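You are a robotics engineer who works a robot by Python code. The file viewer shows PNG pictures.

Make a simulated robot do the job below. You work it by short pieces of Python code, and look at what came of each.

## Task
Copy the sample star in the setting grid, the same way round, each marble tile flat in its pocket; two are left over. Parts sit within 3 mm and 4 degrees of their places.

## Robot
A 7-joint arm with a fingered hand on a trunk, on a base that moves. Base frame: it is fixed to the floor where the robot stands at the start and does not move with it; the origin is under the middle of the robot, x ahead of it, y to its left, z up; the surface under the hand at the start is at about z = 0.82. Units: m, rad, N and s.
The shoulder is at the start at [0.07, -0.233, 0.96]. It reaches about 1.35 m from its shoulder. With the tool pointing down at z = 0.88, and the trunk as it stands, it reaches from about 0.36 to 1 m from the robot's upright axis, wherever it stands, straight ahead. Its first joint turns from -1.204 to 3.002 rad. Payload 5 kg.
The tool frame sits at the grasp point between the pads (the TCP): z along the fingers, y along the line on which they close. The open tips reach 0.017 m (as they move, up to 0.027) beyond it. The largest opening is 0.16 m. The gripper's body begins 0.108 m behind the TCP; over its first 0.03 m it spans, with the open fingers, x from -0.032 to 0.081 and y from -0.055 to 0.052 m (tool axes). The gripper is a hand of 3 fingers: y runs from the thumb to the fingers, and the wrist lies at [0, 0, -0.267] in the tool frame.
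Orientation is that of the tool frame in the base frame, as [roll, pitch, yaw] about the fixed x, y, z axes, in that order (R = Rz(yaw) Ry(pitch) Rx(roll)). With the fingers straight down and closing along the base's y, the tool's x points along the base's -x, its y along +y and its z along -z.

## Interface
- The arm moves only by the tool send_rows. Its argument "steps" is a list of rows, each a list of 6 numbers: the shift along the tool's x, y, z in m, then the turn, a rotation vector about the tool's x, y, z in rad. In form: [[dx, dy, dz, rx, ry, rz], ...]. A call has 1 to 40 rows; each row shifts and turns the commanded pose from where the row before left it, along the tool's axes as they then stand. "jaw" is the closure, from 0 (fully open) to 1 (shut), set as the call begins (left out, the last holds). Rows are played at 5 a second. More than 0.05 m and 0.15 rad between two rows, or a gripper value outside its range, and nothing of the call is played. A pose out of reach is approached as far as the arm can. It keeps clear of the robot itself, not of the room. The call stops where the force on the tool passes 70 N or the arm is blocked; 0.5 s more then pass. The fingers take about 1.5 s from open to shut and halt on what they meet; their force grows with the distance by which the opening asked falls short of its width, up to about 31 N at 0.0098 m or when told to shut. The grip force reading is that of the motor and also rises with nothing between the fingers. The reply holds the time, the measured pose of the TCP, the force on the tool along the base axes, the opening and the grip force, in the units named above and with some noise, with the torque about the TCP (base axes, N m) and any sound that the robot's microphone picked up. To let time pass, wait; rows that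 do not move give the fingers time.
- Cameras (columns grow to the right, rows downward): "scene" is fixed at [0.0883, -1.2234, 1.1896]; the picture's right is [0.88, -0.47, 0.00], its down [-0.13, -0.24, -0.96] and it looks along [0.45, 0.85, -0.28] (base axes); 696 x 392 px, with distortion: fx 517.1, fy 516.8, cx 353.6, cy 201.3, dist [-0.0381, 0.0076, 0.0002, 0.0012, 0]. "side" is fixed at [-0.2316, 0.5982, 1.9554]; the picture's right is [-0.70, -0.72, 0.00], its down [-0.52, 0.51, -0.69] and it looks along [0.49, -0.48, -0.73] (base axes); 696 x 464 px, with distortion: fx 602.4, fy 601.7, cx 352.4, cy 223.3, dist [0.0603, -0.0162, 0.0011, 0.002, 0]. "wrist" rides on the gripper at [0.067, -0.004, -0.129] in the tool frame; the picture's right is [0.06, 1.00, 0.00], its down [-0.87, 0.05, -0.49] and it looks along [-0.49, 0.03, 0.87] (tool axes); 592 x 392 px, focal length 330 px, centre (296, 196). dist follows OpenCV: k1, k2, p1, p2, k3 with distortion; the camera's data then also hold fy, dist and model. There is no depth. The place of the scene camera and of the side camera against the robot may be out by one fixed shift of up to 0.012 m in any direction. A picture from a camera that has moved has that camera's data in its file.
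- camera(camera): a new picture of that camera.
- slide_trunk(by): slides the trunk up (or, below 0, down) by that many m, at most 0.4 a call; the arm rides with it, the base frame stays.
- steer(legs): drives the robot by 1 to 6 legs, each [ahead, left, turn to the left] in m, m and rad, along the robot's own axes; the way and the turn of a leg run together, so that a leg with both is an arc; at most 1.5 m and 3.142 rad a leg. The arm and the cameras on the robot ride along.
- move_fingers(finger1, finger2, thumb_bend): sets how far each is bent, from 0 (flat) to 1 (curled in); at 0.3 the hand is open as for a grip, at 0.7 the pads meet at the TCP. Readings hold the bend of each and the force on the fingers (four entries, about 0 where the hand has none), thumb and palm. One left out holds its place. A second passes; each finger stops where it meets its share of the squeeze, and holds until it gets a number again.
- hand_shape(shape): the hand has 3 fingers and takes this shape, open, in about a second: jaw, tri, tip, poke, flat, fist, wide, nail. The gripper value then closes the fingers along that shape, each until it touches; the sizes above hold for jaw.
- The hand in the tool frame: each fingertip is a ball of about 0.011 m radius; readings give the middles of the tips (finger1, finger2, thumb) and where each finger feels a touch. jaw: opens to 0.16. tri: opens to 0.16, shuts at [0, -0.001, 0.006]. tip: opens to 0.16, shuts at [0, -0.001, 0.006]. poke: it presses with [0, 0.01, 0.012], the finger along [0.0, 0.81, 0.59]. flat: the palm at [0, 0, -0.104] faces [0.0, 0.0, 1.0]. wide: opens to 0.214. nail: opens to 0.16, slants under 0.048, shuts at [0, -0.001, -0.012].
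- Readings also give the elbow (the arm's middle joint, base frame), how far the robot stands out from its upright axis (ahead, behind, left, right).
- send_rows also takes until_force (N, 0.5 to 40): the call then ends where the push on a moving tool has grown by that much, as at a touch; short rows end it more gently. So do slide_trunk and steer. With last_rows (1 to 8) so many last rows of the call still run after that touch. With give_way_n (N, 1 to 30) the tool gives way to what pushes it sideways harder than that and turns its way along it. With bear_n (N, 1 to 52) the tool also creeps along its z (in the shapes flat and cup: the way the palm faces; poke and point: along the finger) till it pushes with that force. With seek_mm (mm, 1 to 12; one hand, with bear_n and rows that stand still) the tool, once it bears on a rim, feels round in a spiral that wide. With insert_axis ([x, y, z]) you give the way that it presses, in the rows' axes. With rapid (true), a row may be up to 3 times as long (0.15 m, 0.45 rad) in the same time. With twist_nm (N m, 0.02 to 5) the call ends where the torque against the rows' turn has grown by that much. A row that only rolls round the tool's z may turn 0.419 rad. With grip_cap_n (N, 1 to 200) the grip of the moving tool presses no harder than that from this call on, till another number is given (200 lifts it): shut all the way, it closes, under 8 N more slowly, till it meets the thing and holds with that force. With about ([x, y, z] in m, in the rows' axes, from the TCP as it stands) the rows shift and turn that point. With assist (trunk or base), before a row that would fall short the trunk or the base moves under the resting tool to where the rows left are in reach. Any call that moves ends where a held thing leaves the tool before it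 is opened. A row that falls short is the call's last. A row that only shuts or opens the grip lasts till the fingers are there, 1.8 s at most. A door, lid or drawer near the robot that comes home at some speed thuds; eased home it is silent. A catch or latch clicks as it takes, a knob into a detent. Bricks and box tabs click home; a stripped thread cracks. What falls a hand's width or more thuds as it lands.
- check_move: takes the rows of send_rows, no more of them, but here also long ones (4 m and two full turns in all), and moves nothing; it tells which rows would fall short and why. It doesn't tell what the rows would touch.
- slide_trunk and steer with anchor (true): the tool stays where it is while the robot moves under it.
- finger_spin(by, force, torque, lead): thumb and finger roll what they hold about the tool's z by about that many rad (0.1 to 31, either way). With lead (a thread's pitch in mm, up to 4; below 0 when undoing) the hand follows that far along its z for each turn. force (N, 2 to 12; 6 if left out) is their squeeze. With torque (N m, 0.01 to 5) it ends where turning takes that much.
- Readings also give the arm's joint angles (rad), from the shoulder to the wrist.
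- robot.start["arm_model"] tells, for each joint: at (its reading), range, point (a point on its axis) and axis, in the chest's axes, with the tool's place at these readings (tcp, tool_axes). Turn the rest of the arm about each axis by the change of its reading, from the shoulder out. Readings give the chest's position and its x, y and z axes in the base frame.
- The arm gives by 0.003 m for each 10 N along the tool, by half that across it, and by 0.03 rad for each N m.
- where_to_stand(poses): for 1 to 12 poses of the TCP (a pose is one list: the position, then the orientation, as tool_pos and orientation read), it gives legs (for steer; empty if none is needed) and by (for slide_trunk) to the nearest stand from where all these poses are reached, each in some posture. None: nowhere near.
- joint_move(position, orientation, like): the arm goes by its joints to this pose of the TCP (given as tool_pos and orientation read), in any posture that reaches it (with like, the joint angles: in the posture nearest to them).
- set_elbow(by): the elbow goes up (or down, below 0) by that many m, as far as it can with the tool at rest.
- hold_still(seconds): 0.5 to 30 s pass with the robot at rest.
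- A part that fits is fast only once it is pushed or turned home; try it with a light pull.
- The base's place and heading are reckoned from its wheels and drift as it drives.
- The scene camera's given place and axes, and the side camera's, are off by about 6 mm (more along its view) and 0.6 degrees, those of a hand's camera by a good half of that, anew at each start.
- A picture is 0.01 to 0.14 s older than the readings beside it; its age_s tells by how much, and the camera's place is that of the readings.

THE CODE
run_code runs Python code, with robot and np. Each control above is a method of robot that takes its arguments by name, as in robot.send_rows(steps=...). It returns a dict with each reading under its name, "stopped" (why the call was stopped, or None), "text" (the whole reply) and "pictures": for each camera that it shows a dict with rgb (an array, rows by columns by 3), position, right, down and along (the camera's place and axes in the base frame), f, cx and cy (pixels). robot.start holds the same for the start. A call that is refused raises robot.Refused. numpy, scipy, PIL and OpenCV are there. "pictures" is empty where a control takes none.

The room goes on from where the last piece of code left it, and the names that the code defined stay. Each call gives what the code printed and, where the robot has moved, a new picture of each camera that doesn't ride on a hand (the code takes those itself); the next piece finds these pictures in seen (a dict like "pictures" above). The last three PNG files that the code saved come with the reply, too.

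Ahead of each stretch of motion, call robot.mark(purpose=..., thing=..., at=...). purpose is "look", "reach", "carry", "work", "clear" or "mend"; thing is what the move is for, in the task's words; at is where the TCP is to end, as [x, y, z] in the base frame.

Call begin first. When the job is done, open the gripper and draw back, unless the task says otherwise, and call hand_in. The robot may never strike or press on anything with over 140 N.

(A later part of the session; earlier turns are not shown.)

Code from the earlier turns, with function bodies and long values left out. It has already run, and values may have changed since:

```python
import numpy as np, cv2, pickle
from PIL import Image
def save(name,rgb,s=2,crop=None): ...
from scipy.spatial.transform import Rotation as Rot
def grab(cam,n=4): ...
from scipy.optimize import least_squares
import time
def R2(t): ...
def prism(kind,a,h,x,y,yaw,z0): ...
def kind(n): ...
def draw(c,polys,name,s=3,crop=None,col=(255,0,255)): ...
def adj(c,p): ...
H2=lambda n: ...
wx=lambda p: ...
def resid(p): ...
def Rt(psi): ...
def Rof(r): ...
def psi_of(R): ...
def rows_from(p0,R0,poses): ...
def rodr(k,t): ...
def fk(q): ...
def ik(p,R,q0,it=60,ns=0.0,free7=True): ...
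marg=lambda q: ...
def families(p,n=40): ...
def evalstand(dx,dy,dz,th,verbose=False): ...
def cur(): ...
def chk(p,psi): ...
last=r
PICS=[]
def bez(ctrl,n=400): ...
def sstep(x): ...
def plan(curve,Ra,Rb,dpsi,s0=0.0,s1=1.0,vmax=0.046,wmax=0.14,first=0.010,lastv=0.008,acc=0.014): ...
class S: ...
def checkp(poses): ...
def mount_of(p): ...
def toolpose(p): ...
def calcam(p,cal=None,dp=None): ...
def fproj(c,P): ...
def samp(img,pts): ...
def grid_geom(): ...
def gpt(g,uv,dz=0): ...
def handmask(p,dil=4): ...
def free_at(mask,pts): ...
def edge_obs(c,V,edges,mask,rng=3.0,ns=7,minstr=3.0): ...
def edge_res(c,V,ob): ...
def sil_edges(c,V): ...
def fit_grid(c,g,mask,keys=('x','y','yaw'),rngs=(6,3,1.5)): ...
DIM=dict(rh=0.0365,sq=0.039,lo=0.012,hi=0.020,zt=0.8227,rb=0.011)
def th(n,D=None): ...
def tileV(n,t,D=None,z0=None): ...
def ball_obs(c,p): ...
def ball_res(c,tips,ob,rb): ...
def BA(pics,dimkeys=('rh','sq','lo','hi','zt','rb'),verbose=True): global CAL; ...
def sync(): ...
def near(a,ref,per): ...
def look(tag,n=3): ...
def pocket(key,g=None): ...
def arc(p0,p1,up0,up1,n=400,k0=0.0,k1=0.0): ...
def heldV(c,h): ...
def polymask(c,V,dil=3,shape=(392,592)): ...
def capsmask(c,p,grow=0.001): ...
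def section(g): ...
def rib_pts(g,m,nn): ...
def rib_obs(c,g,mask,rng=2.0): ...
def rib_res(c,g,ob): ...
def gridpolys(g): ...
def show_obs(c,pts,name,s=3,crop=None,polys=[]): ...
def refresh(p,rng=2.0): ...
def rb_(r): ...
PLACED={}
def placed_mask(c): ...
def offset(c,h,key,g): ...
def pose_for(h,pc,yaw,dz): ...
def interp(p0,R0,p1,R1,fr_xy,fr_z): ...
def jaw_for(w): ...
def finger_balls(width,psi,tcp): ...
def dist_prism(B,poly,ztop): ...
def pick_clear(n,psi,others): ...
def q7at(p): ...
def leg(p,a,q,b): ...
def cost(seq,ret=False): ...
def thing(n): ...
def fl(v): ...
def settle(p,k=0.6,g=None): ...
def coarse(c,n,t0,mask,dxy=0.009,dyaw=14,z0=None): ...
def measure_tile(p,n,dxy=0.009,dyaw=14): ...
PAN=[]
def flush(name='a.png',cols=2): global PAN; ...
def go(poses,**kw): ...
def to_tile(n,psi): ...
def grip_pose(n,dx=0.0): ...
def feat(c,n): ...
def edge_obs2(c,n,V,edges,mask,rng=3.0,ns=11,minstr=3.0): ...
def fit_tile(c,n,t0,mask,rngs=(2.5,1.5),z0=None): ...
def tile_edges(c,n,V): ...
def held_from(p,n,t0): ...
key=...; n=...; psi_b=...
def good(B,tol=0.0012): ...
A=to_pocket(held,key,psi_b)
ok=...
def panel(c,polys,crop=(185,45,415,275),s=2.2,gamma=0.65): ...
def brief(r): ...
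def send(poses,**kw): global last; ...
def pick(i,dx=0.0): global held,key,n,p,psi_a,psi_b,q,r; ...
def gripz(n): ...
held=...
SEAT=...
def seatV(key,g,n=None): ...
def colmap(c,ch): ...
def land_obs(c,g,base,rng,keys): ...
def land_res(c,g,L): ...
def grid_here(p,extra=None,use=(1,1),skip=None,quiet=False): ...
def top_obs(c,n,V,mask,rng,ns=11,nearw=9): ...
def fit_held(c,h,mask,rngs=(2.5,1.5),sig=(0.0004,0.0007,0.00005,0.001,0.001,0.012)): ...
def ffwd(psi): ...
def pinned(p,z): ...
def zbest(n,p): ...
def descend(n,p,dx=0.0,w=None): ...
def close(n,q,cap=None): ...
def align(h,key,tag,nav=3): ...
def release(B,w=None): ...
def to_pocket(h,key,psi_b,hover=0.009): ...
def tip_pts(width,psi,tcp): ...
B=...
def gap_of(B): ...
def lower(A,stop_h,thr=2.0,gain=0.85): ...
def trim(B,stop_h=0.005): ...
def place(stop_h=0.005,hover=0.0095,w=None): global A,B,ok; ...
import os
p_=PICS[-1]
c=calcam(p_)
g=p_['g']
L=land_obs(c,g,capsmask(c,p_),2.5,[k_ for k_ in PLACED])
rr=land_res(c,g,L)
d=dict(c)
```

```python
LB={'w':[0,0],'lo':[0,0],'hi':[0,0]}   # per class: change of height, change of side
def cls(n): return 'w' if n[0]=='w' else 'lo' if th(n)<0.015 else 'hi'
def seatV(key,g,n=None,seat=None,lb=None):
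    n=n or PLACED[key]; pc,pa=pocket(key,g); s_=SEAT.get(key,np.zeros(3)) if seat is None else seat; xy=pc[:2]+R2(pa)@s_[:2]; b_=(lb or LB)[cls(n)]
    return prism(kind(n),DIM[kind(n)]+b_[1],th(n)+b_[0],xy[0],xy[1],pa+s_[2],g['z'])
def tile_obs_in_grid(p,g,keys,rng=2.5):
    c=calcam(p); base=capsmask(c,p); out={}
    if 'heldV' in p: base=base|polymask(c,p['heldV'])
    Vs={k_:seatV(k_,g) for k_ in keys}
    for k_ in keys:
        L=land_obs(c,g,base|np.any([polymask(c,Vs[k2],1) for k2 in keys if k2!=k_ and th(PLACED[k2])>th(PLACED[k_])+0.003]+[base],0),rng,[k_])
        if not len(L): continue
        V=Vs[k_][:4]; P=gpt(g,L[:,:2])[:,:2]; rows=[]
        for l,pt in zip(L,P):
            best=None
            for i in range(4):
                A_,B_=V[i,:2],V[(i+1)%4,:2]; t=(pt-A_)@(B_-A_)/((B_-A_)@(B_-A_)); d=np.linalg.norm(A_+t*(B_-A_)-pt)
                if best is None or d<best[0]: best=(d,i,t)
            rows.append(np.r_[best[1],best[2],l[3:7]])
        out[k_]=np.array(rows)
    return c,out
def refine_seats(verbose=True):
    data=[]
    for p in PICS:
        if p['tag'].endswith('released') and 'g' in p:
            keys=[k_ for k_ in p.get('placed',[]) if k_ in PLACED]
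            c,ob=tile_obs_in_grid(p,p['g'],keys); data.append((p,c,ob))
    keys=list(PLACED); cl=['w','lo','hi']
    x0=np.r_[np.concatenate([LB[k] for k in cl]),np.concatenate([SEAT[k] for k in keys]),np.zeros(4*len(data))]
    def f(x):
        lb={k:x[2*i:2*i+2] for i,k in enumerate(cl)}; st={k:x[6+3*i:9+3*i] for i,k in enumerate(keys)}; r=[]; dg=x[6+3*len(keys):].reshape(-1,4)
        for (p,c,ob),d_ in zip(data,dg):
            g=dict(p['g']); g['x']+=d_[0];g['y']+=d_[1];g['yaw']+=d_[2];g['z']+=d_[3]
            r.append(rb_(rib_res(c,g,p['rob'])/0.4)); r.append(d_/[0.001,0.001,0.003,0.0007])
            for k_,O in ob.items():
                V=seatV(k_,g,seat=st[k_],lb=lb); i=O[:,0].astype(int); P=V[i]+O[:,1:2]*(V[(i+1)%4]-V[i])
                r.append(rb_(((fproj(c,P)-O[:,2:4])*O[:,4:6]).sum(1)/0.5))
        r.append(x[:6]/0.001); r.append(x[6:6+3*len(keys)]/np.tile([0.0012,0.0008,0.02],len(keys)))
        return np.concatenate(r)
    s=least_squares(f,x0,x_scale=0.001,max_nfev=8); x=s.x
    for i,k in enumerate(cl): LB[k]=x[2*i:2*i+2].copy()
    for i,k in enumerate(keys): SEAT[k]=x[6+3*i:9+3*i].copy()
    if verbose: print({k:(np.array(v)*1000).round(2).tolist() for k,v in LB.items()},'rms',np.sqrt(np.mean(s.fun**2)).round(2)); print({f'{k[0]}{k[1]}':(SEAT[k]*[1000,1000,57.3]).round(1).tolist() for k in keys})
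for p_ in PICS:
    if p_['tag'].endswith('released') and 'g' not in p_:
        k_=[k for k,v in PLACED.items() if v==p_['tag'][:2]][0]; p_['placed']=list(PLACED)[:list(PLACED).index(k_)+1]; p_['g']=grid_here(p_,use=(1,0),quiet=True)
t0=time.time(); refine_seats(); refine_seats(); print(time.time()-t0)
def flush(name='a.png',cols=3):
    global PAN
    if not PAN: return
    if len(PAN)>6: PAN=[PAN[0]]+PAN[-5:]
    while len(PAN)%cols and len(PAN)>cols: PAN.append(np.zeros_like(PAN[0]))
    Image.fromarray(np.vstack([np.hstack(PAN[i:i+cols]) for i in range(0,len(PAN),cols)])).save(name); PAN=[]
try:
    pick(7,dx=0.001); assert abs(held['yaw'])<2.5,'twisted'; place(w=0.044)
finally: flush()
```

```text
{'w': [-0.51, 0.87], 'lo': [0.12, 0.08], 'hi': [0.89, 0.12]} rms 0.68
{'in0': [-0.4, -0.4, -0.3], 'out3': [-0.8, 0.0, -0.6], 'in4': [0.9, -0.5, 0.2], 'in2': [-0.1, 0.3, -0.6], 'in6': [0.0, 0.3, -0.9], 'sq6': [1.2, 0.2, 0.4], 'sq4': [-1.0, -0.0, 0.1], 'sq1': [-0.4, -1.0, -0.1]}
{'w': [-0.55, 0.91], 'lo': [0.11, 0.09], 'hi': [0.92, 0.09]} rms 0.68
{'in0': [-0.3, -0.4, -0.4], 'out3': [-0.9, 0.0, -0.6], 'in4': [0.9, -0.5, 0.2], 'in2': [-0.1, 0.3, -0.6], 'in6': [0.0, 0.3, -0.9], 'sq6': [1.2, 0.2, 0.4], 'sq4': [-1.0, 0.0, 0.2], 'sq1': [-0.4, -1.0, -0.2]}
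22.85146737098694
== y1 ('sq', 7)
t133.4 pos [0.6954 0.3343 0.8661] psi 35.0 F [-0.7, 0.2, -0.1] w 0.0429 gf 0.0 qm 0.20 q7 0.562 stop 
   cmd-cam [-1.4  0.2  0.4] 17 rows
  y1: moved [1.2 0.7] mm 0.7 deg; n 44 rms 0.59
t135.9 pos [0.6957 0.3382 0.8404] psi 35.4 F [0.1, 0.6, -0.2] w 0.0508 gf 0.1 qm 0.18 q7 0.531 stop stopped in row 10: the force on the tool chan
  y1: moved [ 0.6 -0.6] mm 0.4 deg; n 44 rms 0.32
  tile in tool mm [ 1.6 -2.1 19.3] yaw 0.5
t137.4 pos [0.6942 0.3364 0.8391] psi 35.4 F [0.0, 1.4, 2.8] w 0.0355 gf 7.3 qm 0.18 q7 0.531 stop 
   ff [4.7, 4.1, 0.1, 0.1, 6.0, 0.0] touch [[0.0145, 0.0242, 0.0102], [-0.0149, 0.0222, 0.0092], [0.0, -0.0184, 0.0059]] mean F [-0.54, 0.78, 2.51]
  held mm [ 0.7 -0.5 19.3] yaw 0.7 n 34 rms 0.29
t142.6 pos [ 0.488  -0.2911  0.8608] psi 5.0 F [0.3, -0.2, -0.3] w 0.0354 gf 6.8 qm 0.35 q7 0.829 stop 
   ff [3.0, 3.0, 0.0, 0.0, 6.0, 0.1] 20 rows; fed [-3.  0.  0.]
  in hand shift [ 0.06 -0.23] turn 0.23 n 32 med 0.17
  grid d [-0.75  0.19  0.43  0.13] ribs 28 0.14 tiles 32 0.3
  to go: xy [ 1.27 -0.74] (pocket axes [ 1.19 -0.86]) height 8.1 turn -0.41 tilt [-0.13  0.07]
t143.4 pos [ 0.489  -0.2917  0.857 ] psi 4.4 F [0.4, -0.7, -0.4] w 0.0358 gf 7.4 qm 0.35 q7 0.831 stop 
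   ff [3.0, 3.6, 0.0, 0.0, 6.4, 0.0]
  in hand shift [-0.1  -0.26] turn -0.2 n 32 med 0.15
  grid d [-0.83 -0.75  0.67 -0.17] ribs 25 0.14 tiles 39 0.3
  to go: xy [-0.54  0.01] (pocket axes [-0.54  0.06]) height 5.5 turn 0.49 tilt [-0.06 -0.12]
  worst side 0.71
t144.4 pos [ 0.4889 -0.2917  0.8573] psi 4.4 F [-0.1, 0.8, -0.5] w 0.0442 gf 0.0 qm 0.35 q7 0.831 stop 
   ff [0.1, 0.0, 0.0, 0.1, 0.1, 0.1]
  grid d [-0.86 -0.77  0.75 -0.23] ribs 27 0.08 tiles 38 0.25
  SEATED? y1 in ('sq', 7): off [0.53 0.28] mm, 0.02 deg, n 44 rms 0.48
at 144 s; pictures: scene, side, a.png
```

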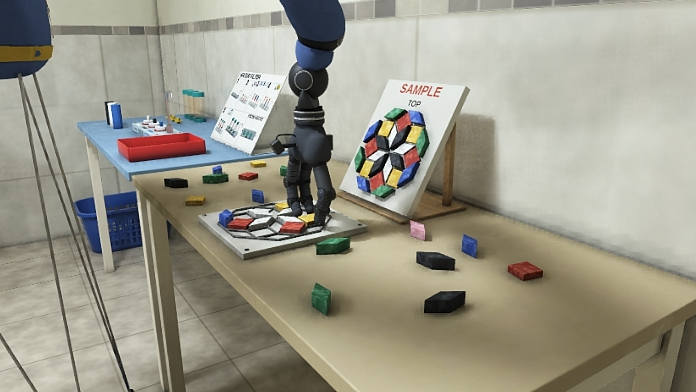

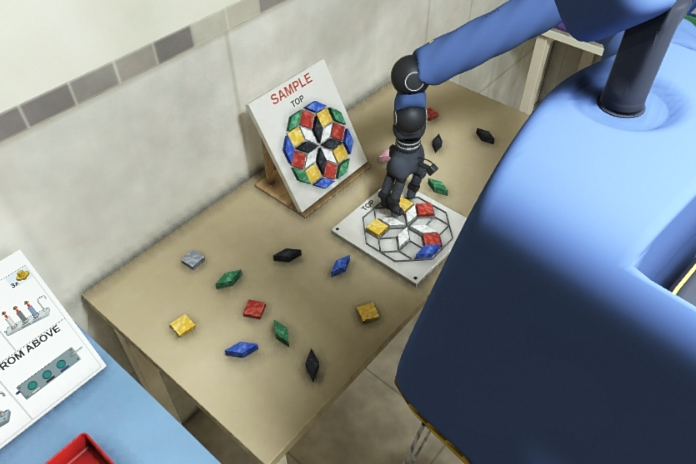

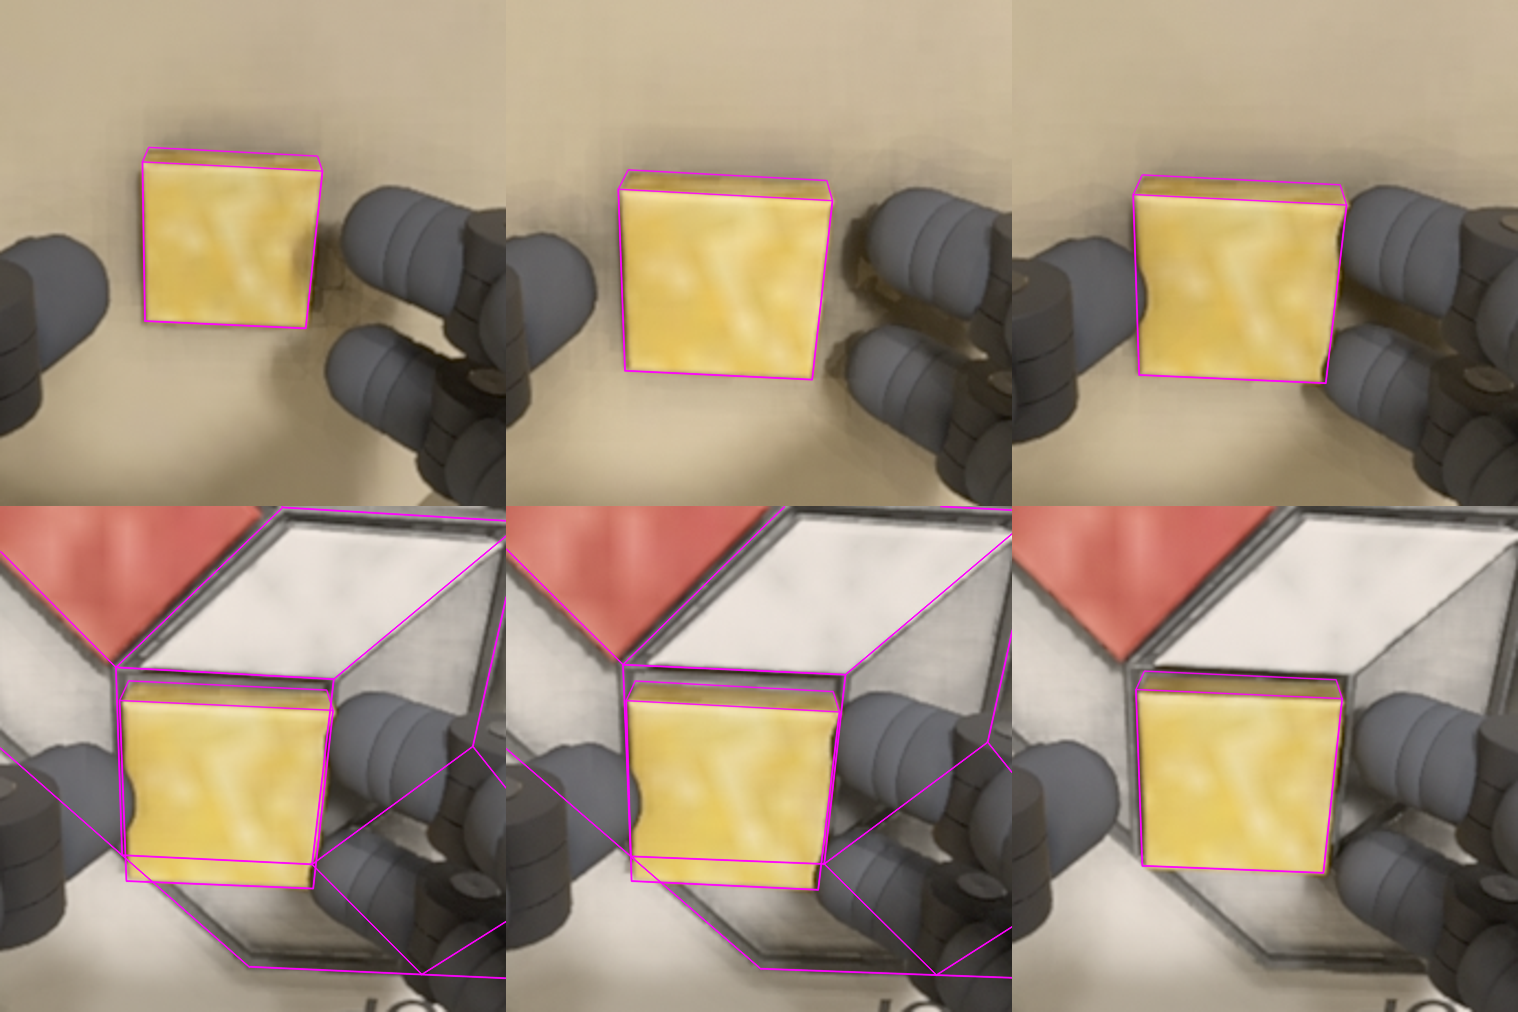

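```python
lower.__defaults__=(2.0,0.75)
try:
    pick(8,dx=-0.0019); assert abs(held['yaw'])<2.5,'twisted'
    A=to_pocket(held,key,psi_b,0.0098)
finally: flush()
d=dict(calcam(A['p'])); d['rgb']=np.clip(d['rgb']/255,0,1)**0.6*255; draw(d,[],'b.png',4,(110,40,430,300))
```

```text
== r2 ('sq', 0)
t148.4 pos [ 0.7143 -0.6614  0.8655] psi -6.9 F [-0.8, 0.1, -0.6] w 0.0446 gf 0.1 qm 0.36 q7 0.176 stop 
   cmd-cam [1.8 0.3 0.6] 14 rows
  r2: moved [-2.2 -1. ] mm 0.7 deg; n 44 rms 0.16
t151.1 pos [ 0.7111 -0.6603  0.8394] psi -6.3 F [0.3, -0.2, 0.4] w 0.0517 gf 0.1 qm 0.39 q7 0.161 stop stopped in row 11: the force on the tool chan
  r2: moved [-0.4  0. ] mm -0.3 deg; n 44 rms 0.31
  tile in tool mm [-2.9 -0.8 19.3] yaw -0.2
t152.7 pos [ 0.7111 -0.6603  0.8394] psi -6.3 F [0.0, 0.2, -0.4] w 0.0363 gf 6.7 qm 0.39 q7 0.161 stop 
   ff [4.0, 3.2, 0.0, 0.1, 6.4, 0.1] touch [[0.0151, 0.0225, 0.01], [-0.0145, 0.02, 0.0069], [0.0005, -0.0194, 0.0056]] mean F [-0.31, -0.06, 0.7]
  held mm [-3.1 -0.5 19.3] yaw -0.1 n 34 rms 0.61
t156.2 pos [ 0.5018 -0.2309  0.8631] psi -39.6 F [-0.1, -0.6, -0.3] w 0.0359 gf 6.9 qm 0.25 q7 1.682 stop 
   ff [3.1, 3.2, 0.1, 0.1, 6.2, 0.1] 16 rows; fed [-3.6  0.6  0. ]
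  in hand shift [ 0.29 -0.35] turn -0.21 n 32 med 0.36
  grid d [-2.03 -0.87 -1.21 -0.08] ribs 30 0.11 tiles 37 0.41
  to go: xy [ 1.19 -1.38] (pocket axes [-0.3  -1.79]) height 10.2 turn 0.29 tilt [0.32 0.13]
at 156 s; pictures: scene, side, a.png, b.png
```

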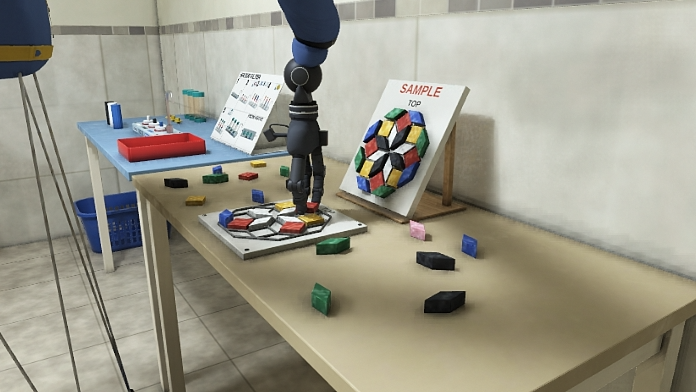

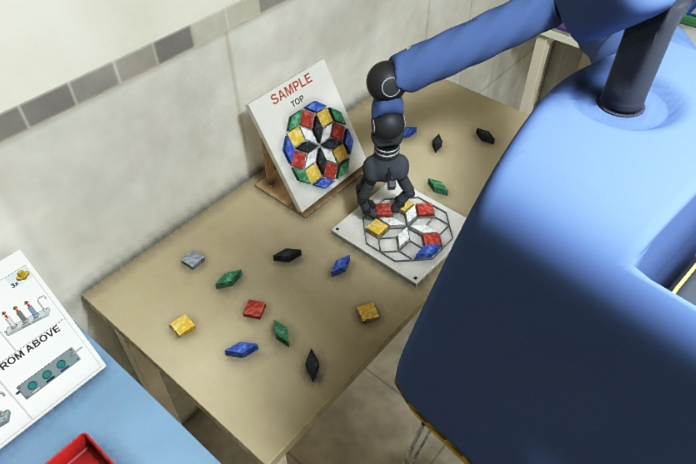

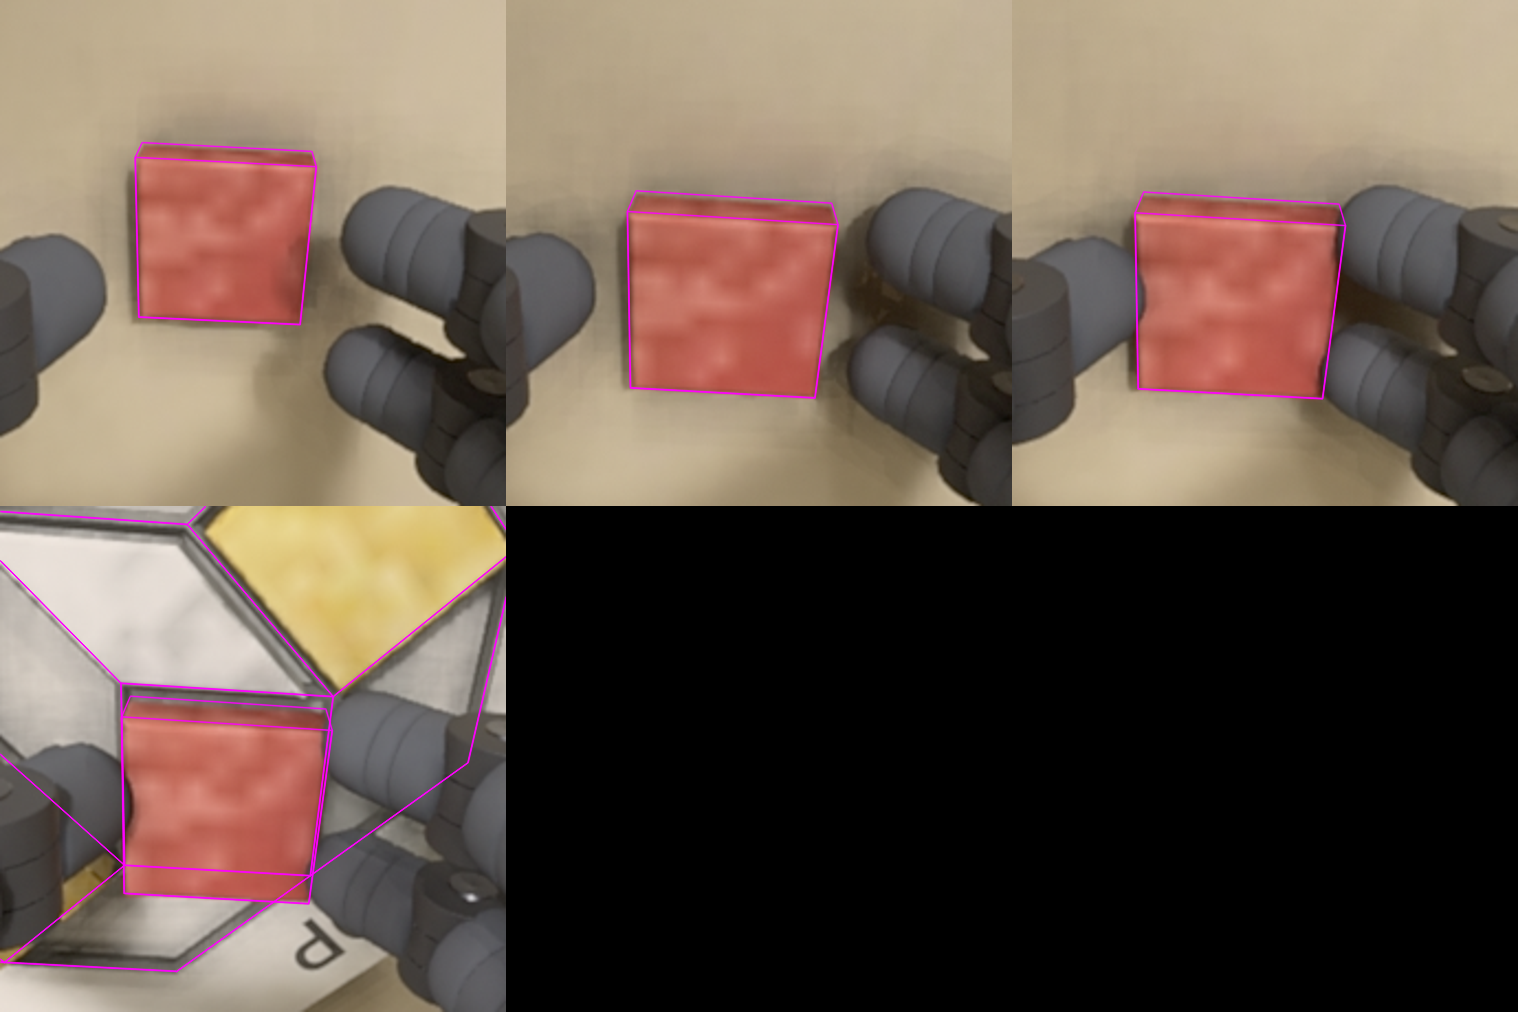

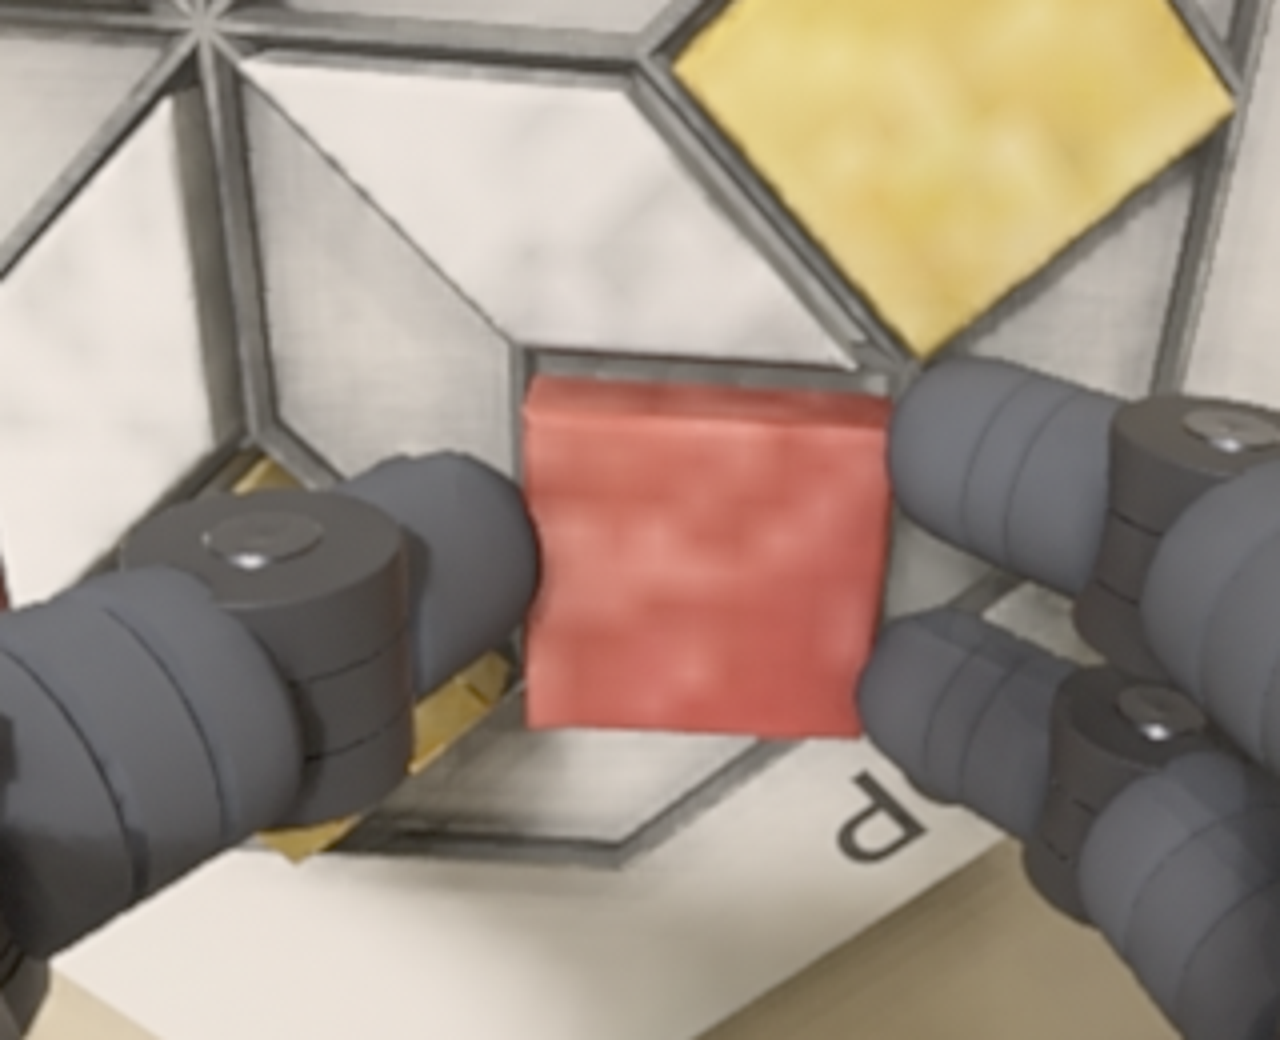

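```python
def finish(A,stop_h=0.005,w=None):
    global B,ok
    maxh=stop_h+0.002
    assert A['nob']>14 and np.linalg.norm(A['e'][:2])<0.005 and abs(A['x'][5])<0.04,'align'
    B=A
    if gap_of(A)>0.0009 or -A['e'][2]>maxh: B=lower(A,stop_h); print('  worst side',round(gap_of(B)*1000,2))
    assert -B['e'][2]<maxh+0.002 and not (last['stopped'] and -B['e'][2]>maxh),'too high'
    if gap_of(B)>0.0012 or -B['e'][2]>maxh:
        assert gap_of(B)<0.003
        B=trim(B,stop_h); print('  worst side',round(gap_of(B)*1000,2))
    assert gap_of(B)<0.0014 and -B['e'][2]<maxh+0.0004,'not ready to release'
    ok=release(B,w); assert ok,'seat'
def place(stop_h=0.005,hover=0.0095,w=None):
    global A
    A=to_pocket(held,key,psi_b,hover); finish(A,stop_h,w)
try: finish(A,w=0.0425)
finally: flush()
sc=grab('scene',4); save('b.png',(np.clip(sc['rgb']/255,0,1)**0.7*255),8,(200,175,360,260))
```

```text
t157.5 pos [ 0.5012 -0.2328  0.8579] psi -39.1 F [-0.1, 0.2, -0.3] w 0.0359 gf 7.1 qm 0.26 q7 1.67 stop 
   ff [3.2, 3.2, 0.0, 0.0, 6.2, 0.0]
  in hand shift [ 0.3  -0.26] turn -0.25 n 33 med 0.39
  grid d [-0.77  0.56  0.78  0.32] ribs 31 0.1 tiles 37 0.48
  to go: xy [ 1.19 -0.26] (pocket axes [ 0.56 -1.08]) height 5.4 turn -0.18 tilt [-0.12  0.29]
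  worst side 1.14
t158.4 pos [ 0.5012 -0.2328  0.8581] psi -39.1 F [-0.1, 0.0, 0.8] w 0.0419 gf 0.1 qm 0.26 q7 1.669 stop 
   ff [0.1, 0.0, 0.0, 0.0, 0.0, 0.0]
  grid d [-0.78  0.5   1.15  0.26] ribs 34 0.09 tiles 41 0.45
  SEATED? r2 in ('sq', 0): off [-0.98  0.41] mm, -0.62 deg, n 44 rms 0.44
at 158 s; pictures: scene, side, a.png, b.png
```

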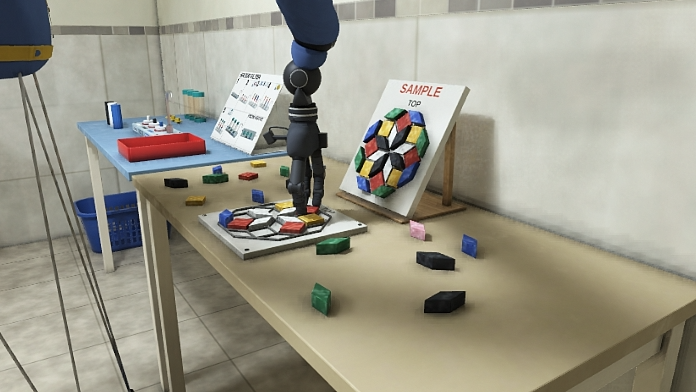

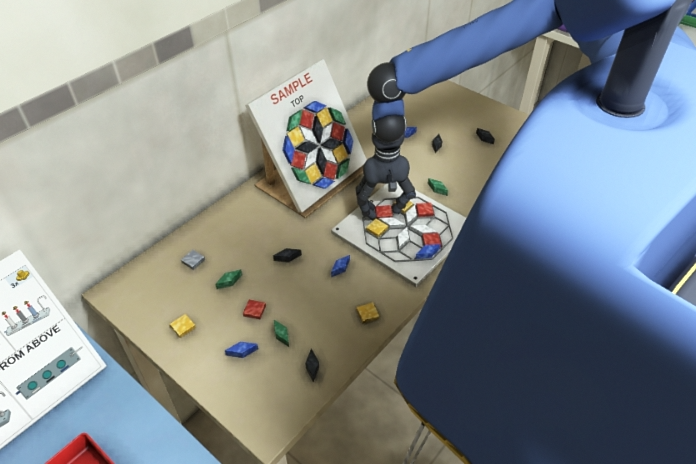

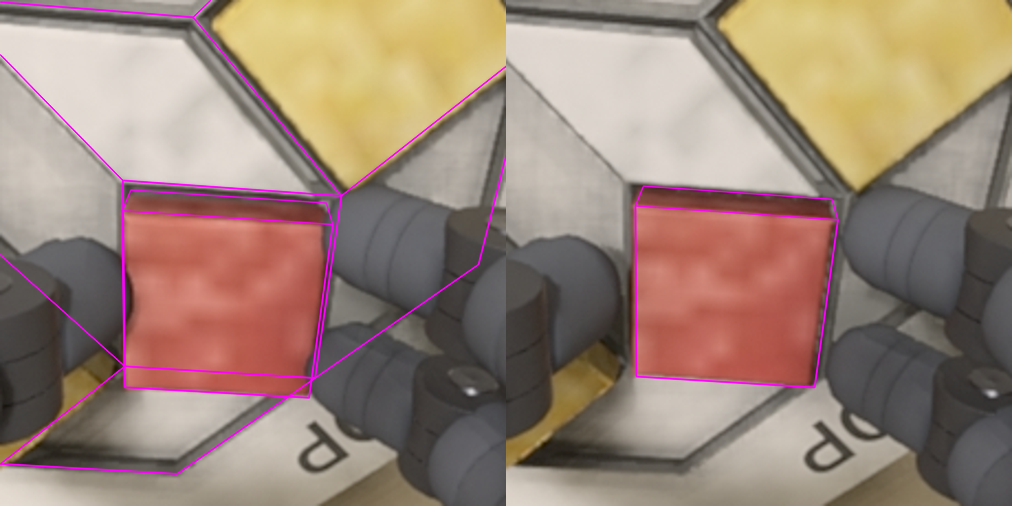

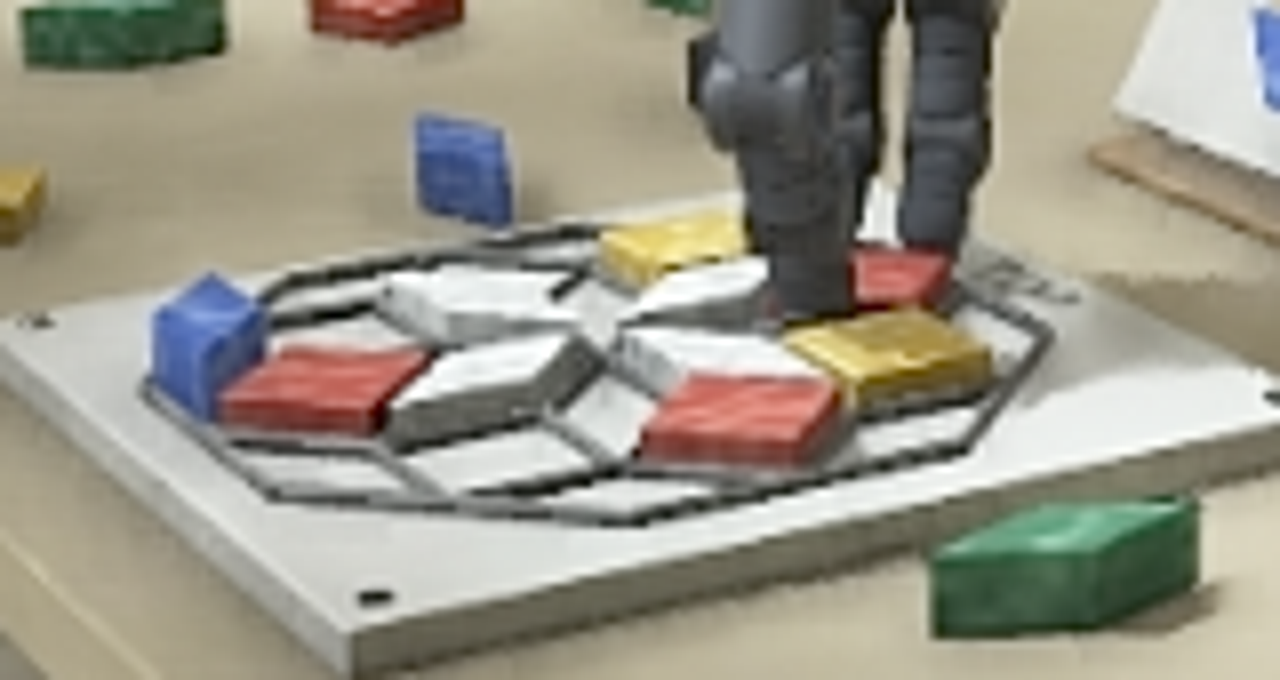

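```python
try:
    pick(9,dx=0.0031); assert abs(held['yaw'])<2.5,'twisted'; place(w=0.0425,hover=0.0098)
finally: flush()
```

```text
== y2 ('sq', 3)
t162.8 pos [0.5789 0.3294 0.8671] psi -1.5 F [1.1, -1.0, -0.7] w 0.0417 gf 0.0 qm 0.25 q7 1.459 stop 
   cmd-cam [-0.1  1.4  1.1] 17 rows
  y2: moved [-0.8 -1.2] mm -0.8 deg; n 44 rms 0.37
t165.5 pos [0.5813 0.3295 0.8394] psi -1.9 F [-0.2, 0.1, 0.9] w 0.0519 gf 0.1 qm 0.27 q7 1.436 stop stopped in row 11: the force on the tool chan
  y2: moved [ 1.8 -0.1] mm 0.8 deg; n 44 rms 0.40
  tile in tool mm [ 2.6 -0.2 19.3] yaw 0.6
t167.5 pos [0.5812 0.3293 0.838 ] psi -1.9 F [0.8, -0.8, -0.3] w 0.0361 gf 6.7 qm 0.27 q7 1.438 stop 
   ff [3.3, 2.9, 0.1, 0.1, 7.1, 0.0] touch [[0.015, 0.0186, 0.0054], [-0.0146, 0.0202, 0.0055], [0.0006, -0.0214, 0.008]] mean F [-0.02, -0.29, 1.49]
  held mm [ 1.9 -1.7 19.3] yaw 0.5 n 32 rms 0.4
t172.2 pos [ 0.3729 -0.1894  0.8607] psi 4.7 F [0.8, -0.3, -1.0] w 0.0358 gf 7.4 qm 0.30 q7 1.168 stop 
   ff [3.2, 2.9, 0.1, 0.0, 6.0, 0.1] 18 rows; fed [-2.  -0.5  0. ]
  in hand shift [0.03 0.2 ] turn -0.17 n 32 med 0.12
  grid d [-1.58 -0.35  0.53  0.47] ribs 58 0.14 tiles 64 0.45
  to go: xy [-0.66 -2.77] (pocket axes [0.92 2.69]) height 7.9 turn 0.33 tilt [0.12 0.23]
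t173.8 pos [ 0.372  -0.1931  0.8585] psi 5.1 F [0.1, 0.6, -0.8] w 0.0358 gf 6.7 qm 0.30 q7 1.147 stop 
   ff [3.3, 2.9, 0.0, 0.0, 5.8, 0.0]
  in hand shift [-0.34  0.05] turn 0.08 n 31 med 0.18
  grid d [-1.7  -1.18  0.29 -0.59] ribs 58 0.18 tiles 66 0.46
  to go: xy [-0.33  0.84] (pocket axes [ 0.25 -0.86]) height 6.0 turn -0.45 tilt [0.1  0.29]
  worst side 1.02
t174.8 pos [ 0.3721 -0.1931  0.8586] psi 5.1 F [0.0, 0.0, -0.4] w 0.0415 gf 0.0 qm 0.30 q7 1.147 stop 
   ff [0.0, 0.1, 0.0, 0.0, 0.1, 0.0]
  grid d [-1.7  -1.17  0.23 -0.64] ribs 58 0.21 tiles 72 0.43
  SEATED? y2 in ('sq', 3): off [1.85 0.59] mm, 0.13 deg, n 33 rms 0.52
Traceback (most recent call last):
  File "code54", line 3, in <module>
    pick(9,dx=0.0031); assert abs(held['yaw'])<2.5,'twisted'; place(w=0.0425,hover=0.0098)
                                                              ~~~~~^^^^^^^^^^^^^^^^^^^^^^^
  File "code53", line 16, in place
    A=to_pocket(held,key,psi_b,hover); finish(A,stop_h,w)
                                       ~~~~~~^^^^^^^^^^^^
  File "code53", line 13, in finish
    ok=release(B,w); assert ok,'seat'
                            ^^
AssertionError: seat
at 175 s; pictures: scene, side, a.png
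```

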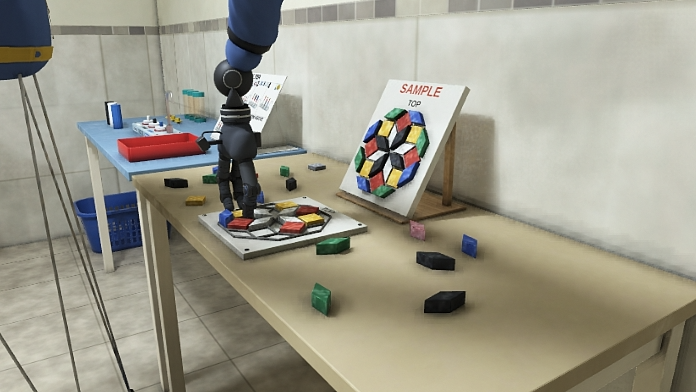

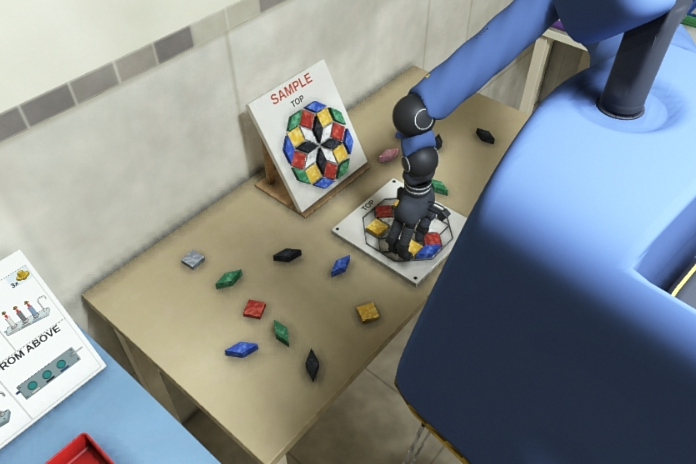

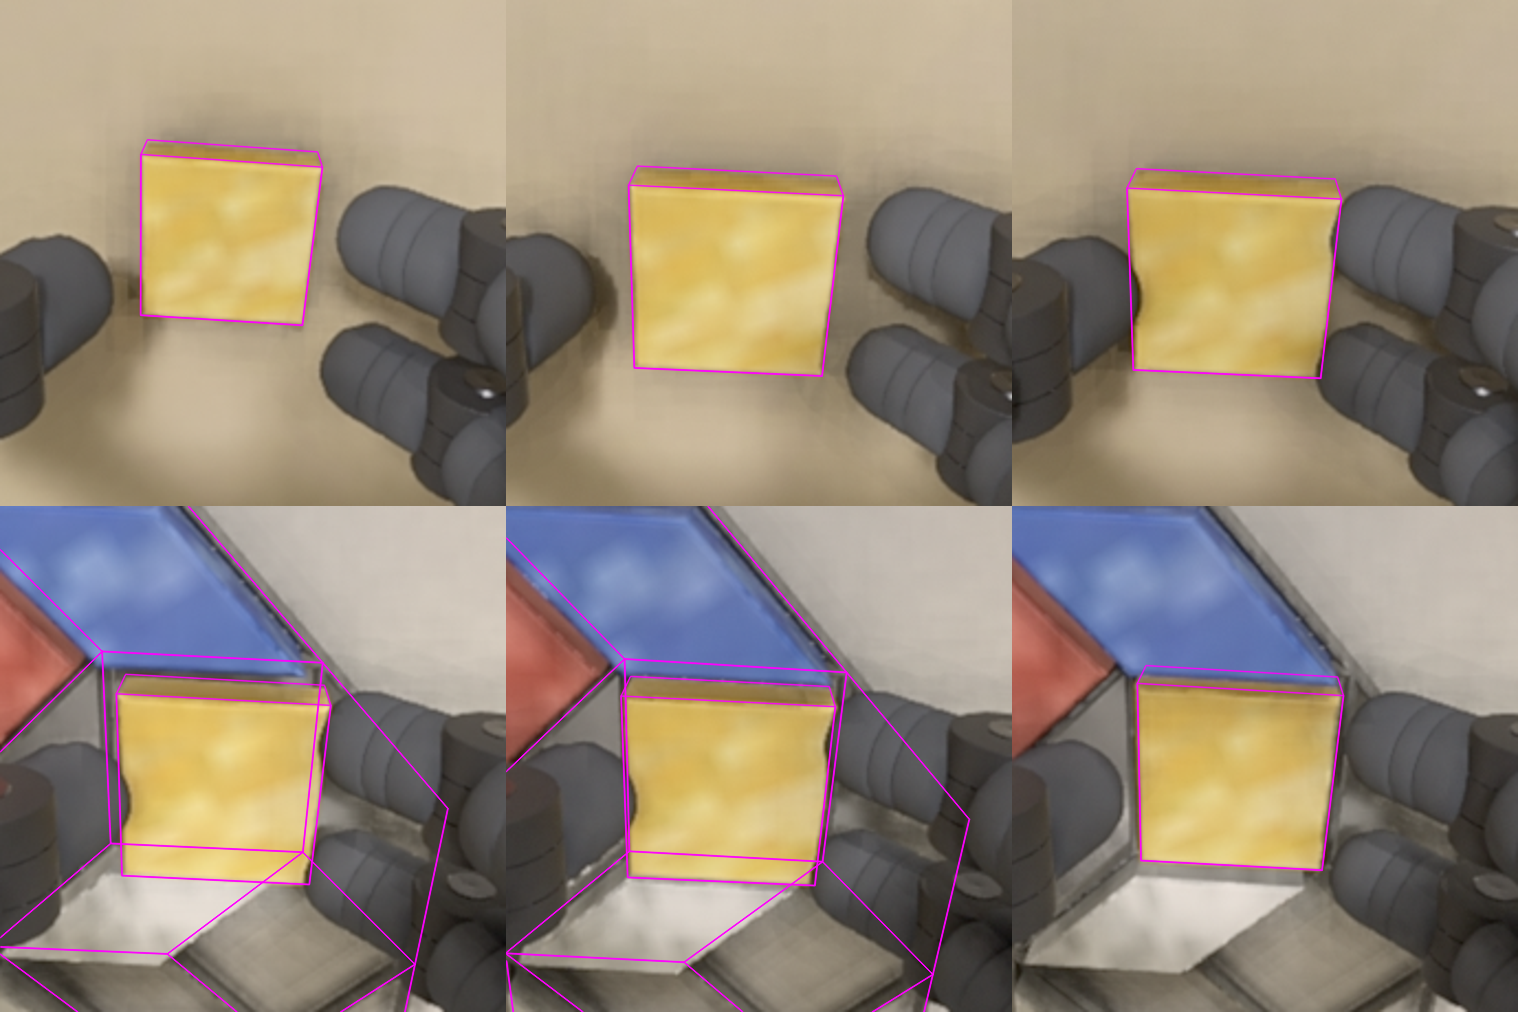

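```python
def seat_check(p,key,g):
    n=PLACED[key]; c=calcam(p); pc,pa=pocket(key,g); t0=np.r_[pc[:2],pa]; mk=capsmask(c,p,0.0007)
    for k2 in p['placed']:
        if k2!=key and th(PLACED[k2])>th(n)+0.003: mk=mk|polymask(c,seatV(k2,g)[:4],3)
    t1=coarse(c,n,t0,mk,0.0028,4,z0=g['z']); t,ob,e=fit_tile(c,n,t1,mk,z0=g['z'])
    d=R2(-pa)@(t[:2]-pc[:2]); print(f'  SEATED? {n} in {key}: off {(d*1000).round(2)} mm, {np.degrees(t[2]-pa):.2f} deg, n {len(ob)} rms {e:.2f}')
    return d,t,t0,pa
def release(B,w=None):
    n=B['h']['n']; key=B['key']; w=w or (0.029 if kind(n)=='rh' else last['width']+0.009)
    robot.mark(purpose='clear',thing=thing(n),at=fl(S.p))
    r=send([(S.p,S.R)],jaw=jaw_for(w)); print('   ff',r['finger forces'])
    PLACED[key]=n
    p=look(n+' released',2); c=calcam(p); g=grid_here(p,skip=key); p['g']=g
    d,t,t0,pa=seat_check(p,key,g); SEAT[key]=np.r_[d,t[2]-pa]*0.8
    PAN.append(panel(c,[(tileV(n,t0,z0=g['z']),None)]))
    settle(p,0.6)
    return (abs(d[0])<(0.003 if kind(n)=='rh' else 0.0017)) and abs(d[1])<0.0017 and abs(np.degrees(t[2]-pa))<3
p_=PICS[-1]; d,t,t0,pa=seat_check(p_,key,p_['g']); SEAT[key]=np.r_[d,t[2]-pa]*0.8
c=calcam(p_); PAN.append(panel(c,[],crop=(225,100,355,235),s=6)); PAN.append(panel(c,[(tileV(n,t0,z0=p_['g']['z']),None)],crop=(225,100,355,235),s=6)); flush(cols=2)
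```

```text
SEATED? y2 in ('sq', 3): off [-0.37  0.6 ] mm, 0.31 deg, n 35 rms 0.51
at 175 s; pictures: a.png
```

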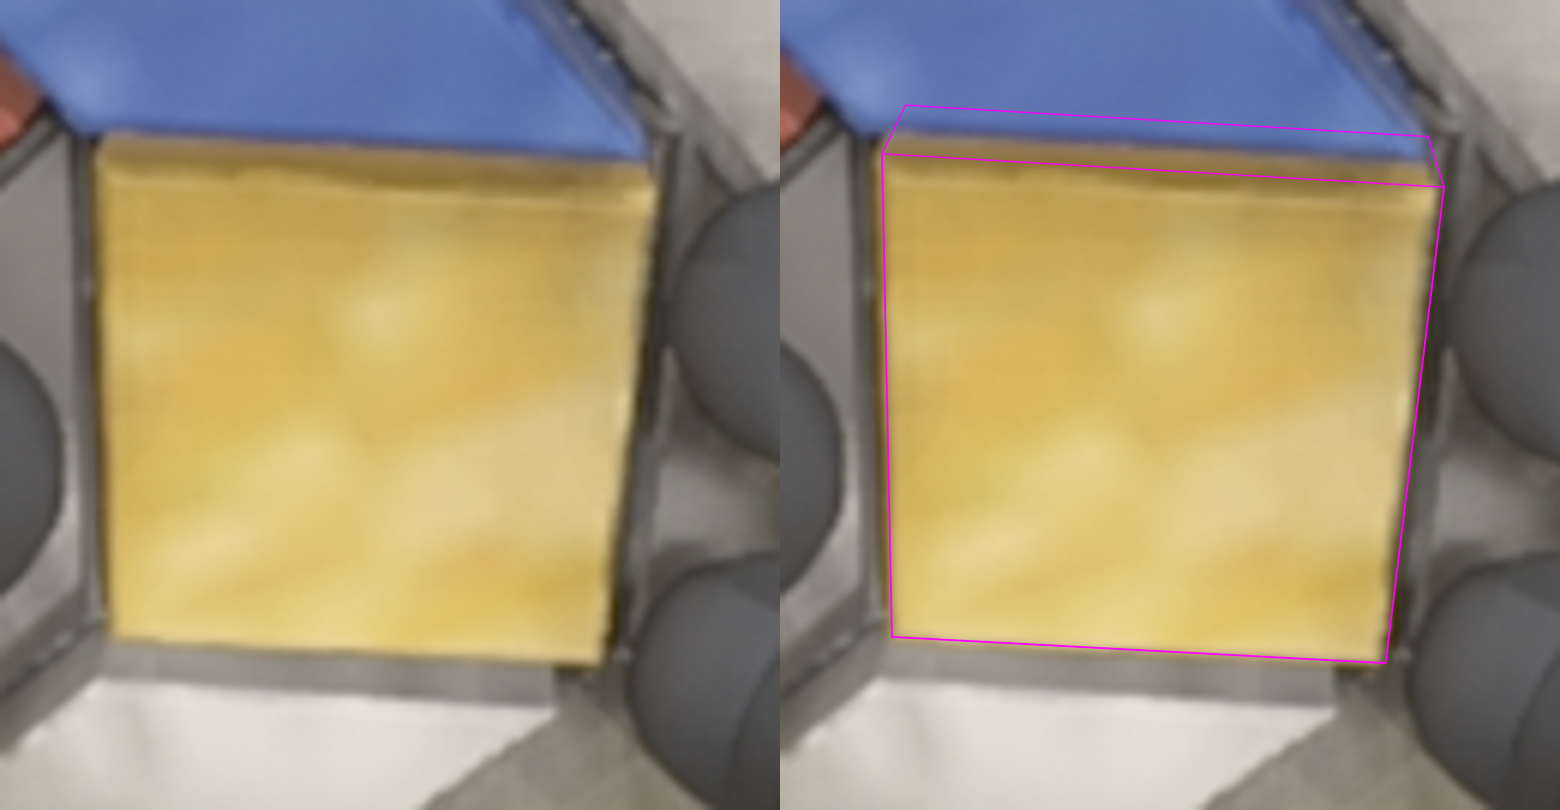

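```python
def free_fit(c,n,V0,mask,silonly=True):
    """6-dof fit of a tile's top; returns change of height (mm) and tilt (deg) about its own axes"""
    ctr=V0[:4].mean(0); ex=(V0[0]-V0[1]) if kind(n)=='sq' else (V0[0]-V0[2]); ex=ex/np.linalg.norm(ex); Bm=np.c_[ex,np.cross([0,0,1],ex),[0,0,1]]
    mk=lambda x:(V0-ctr)@(Bm@Rot.from_rotvec(x[3:]).as_matrix()@Bm.T).T+ctr+x[:3]
    x=np.zeros(6)
    for rg in(2.5,1.5):
        V=mk(x); sil={frozenset(e) for e in sil_edges(c,V)}
        ob=[o for o in top_obs(c,n,V,mask,rg,ns=15) if not silonly or frozenset(o[:2]) in sil]
        s=least_squares(lambda x:np.r_[rb_(edge_res(c,mk(x),ob)/0.3),x/[0.003,0.003,0.004,0.1,0.1,0.1]],x,x_scale=0.001); x=s.x
    sd=np.sqrt(np.diag(np.linalg.inv(s.jac.T@s.jac)))
    return x,sd,len(ob)
for p_ in PICS:
    if p_['tag'].endswith('released') and p_['tag'][0] in 'ry':
        k_=[k for k,v in PLACED.items() if v==p_['tag'][:2]][0]; c=calcam(p_); g=p_['g']; mk=capsmask(c,p_,0.0007)
        for k2 in p_['placed']:
            if k2!=k_ and th(PLACED[k2])>0.015: mk=mk|polymask(c,seatV(k2,g)[:4],3)
        x,sd,nn=free_fit(c,PLACED[k_],seatV(k_,g),mk); print(p_['tag'],'dz mm',round(x[2]*1000,1),'+-',round(sd[2]*1000,1),'tilt',np.degrees(x[3:5]).round(1),'+-',np.degrees(sd[3:5]).round(1),nn)
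sd_=grab('side',6); save('a.png',sd_['rgb'],10,(355,190,465,275))
```

```text
r3 released dz mm -0.1 +- 0.2 tilt [ 0.2 -0.9] +- [1.2 0.6] 45
r4 released dz mm -1.2 +- 0.2 tilt [-0.5 -0.4] +- [1.2 0.7] 45
y3 released dz mm 1.1 +- 0.2 tilt [-1.9  1.1] +- [0.5 1.1] 45
y1 released dz mm 1.5 +- 0.2 tilt [-0.4  3.3] +- [0.5 1.2] 45
r2 released dz mm 0.9 +- 0.2 tilt [-4.4  0.9] +- [1.2 0.6] 45
y2 released dz mm 1.4 +- 0.2 tilt [ 0.1 -0.6] +- [0.6 1.1] 45
at 175 s; pictures: a.png
```

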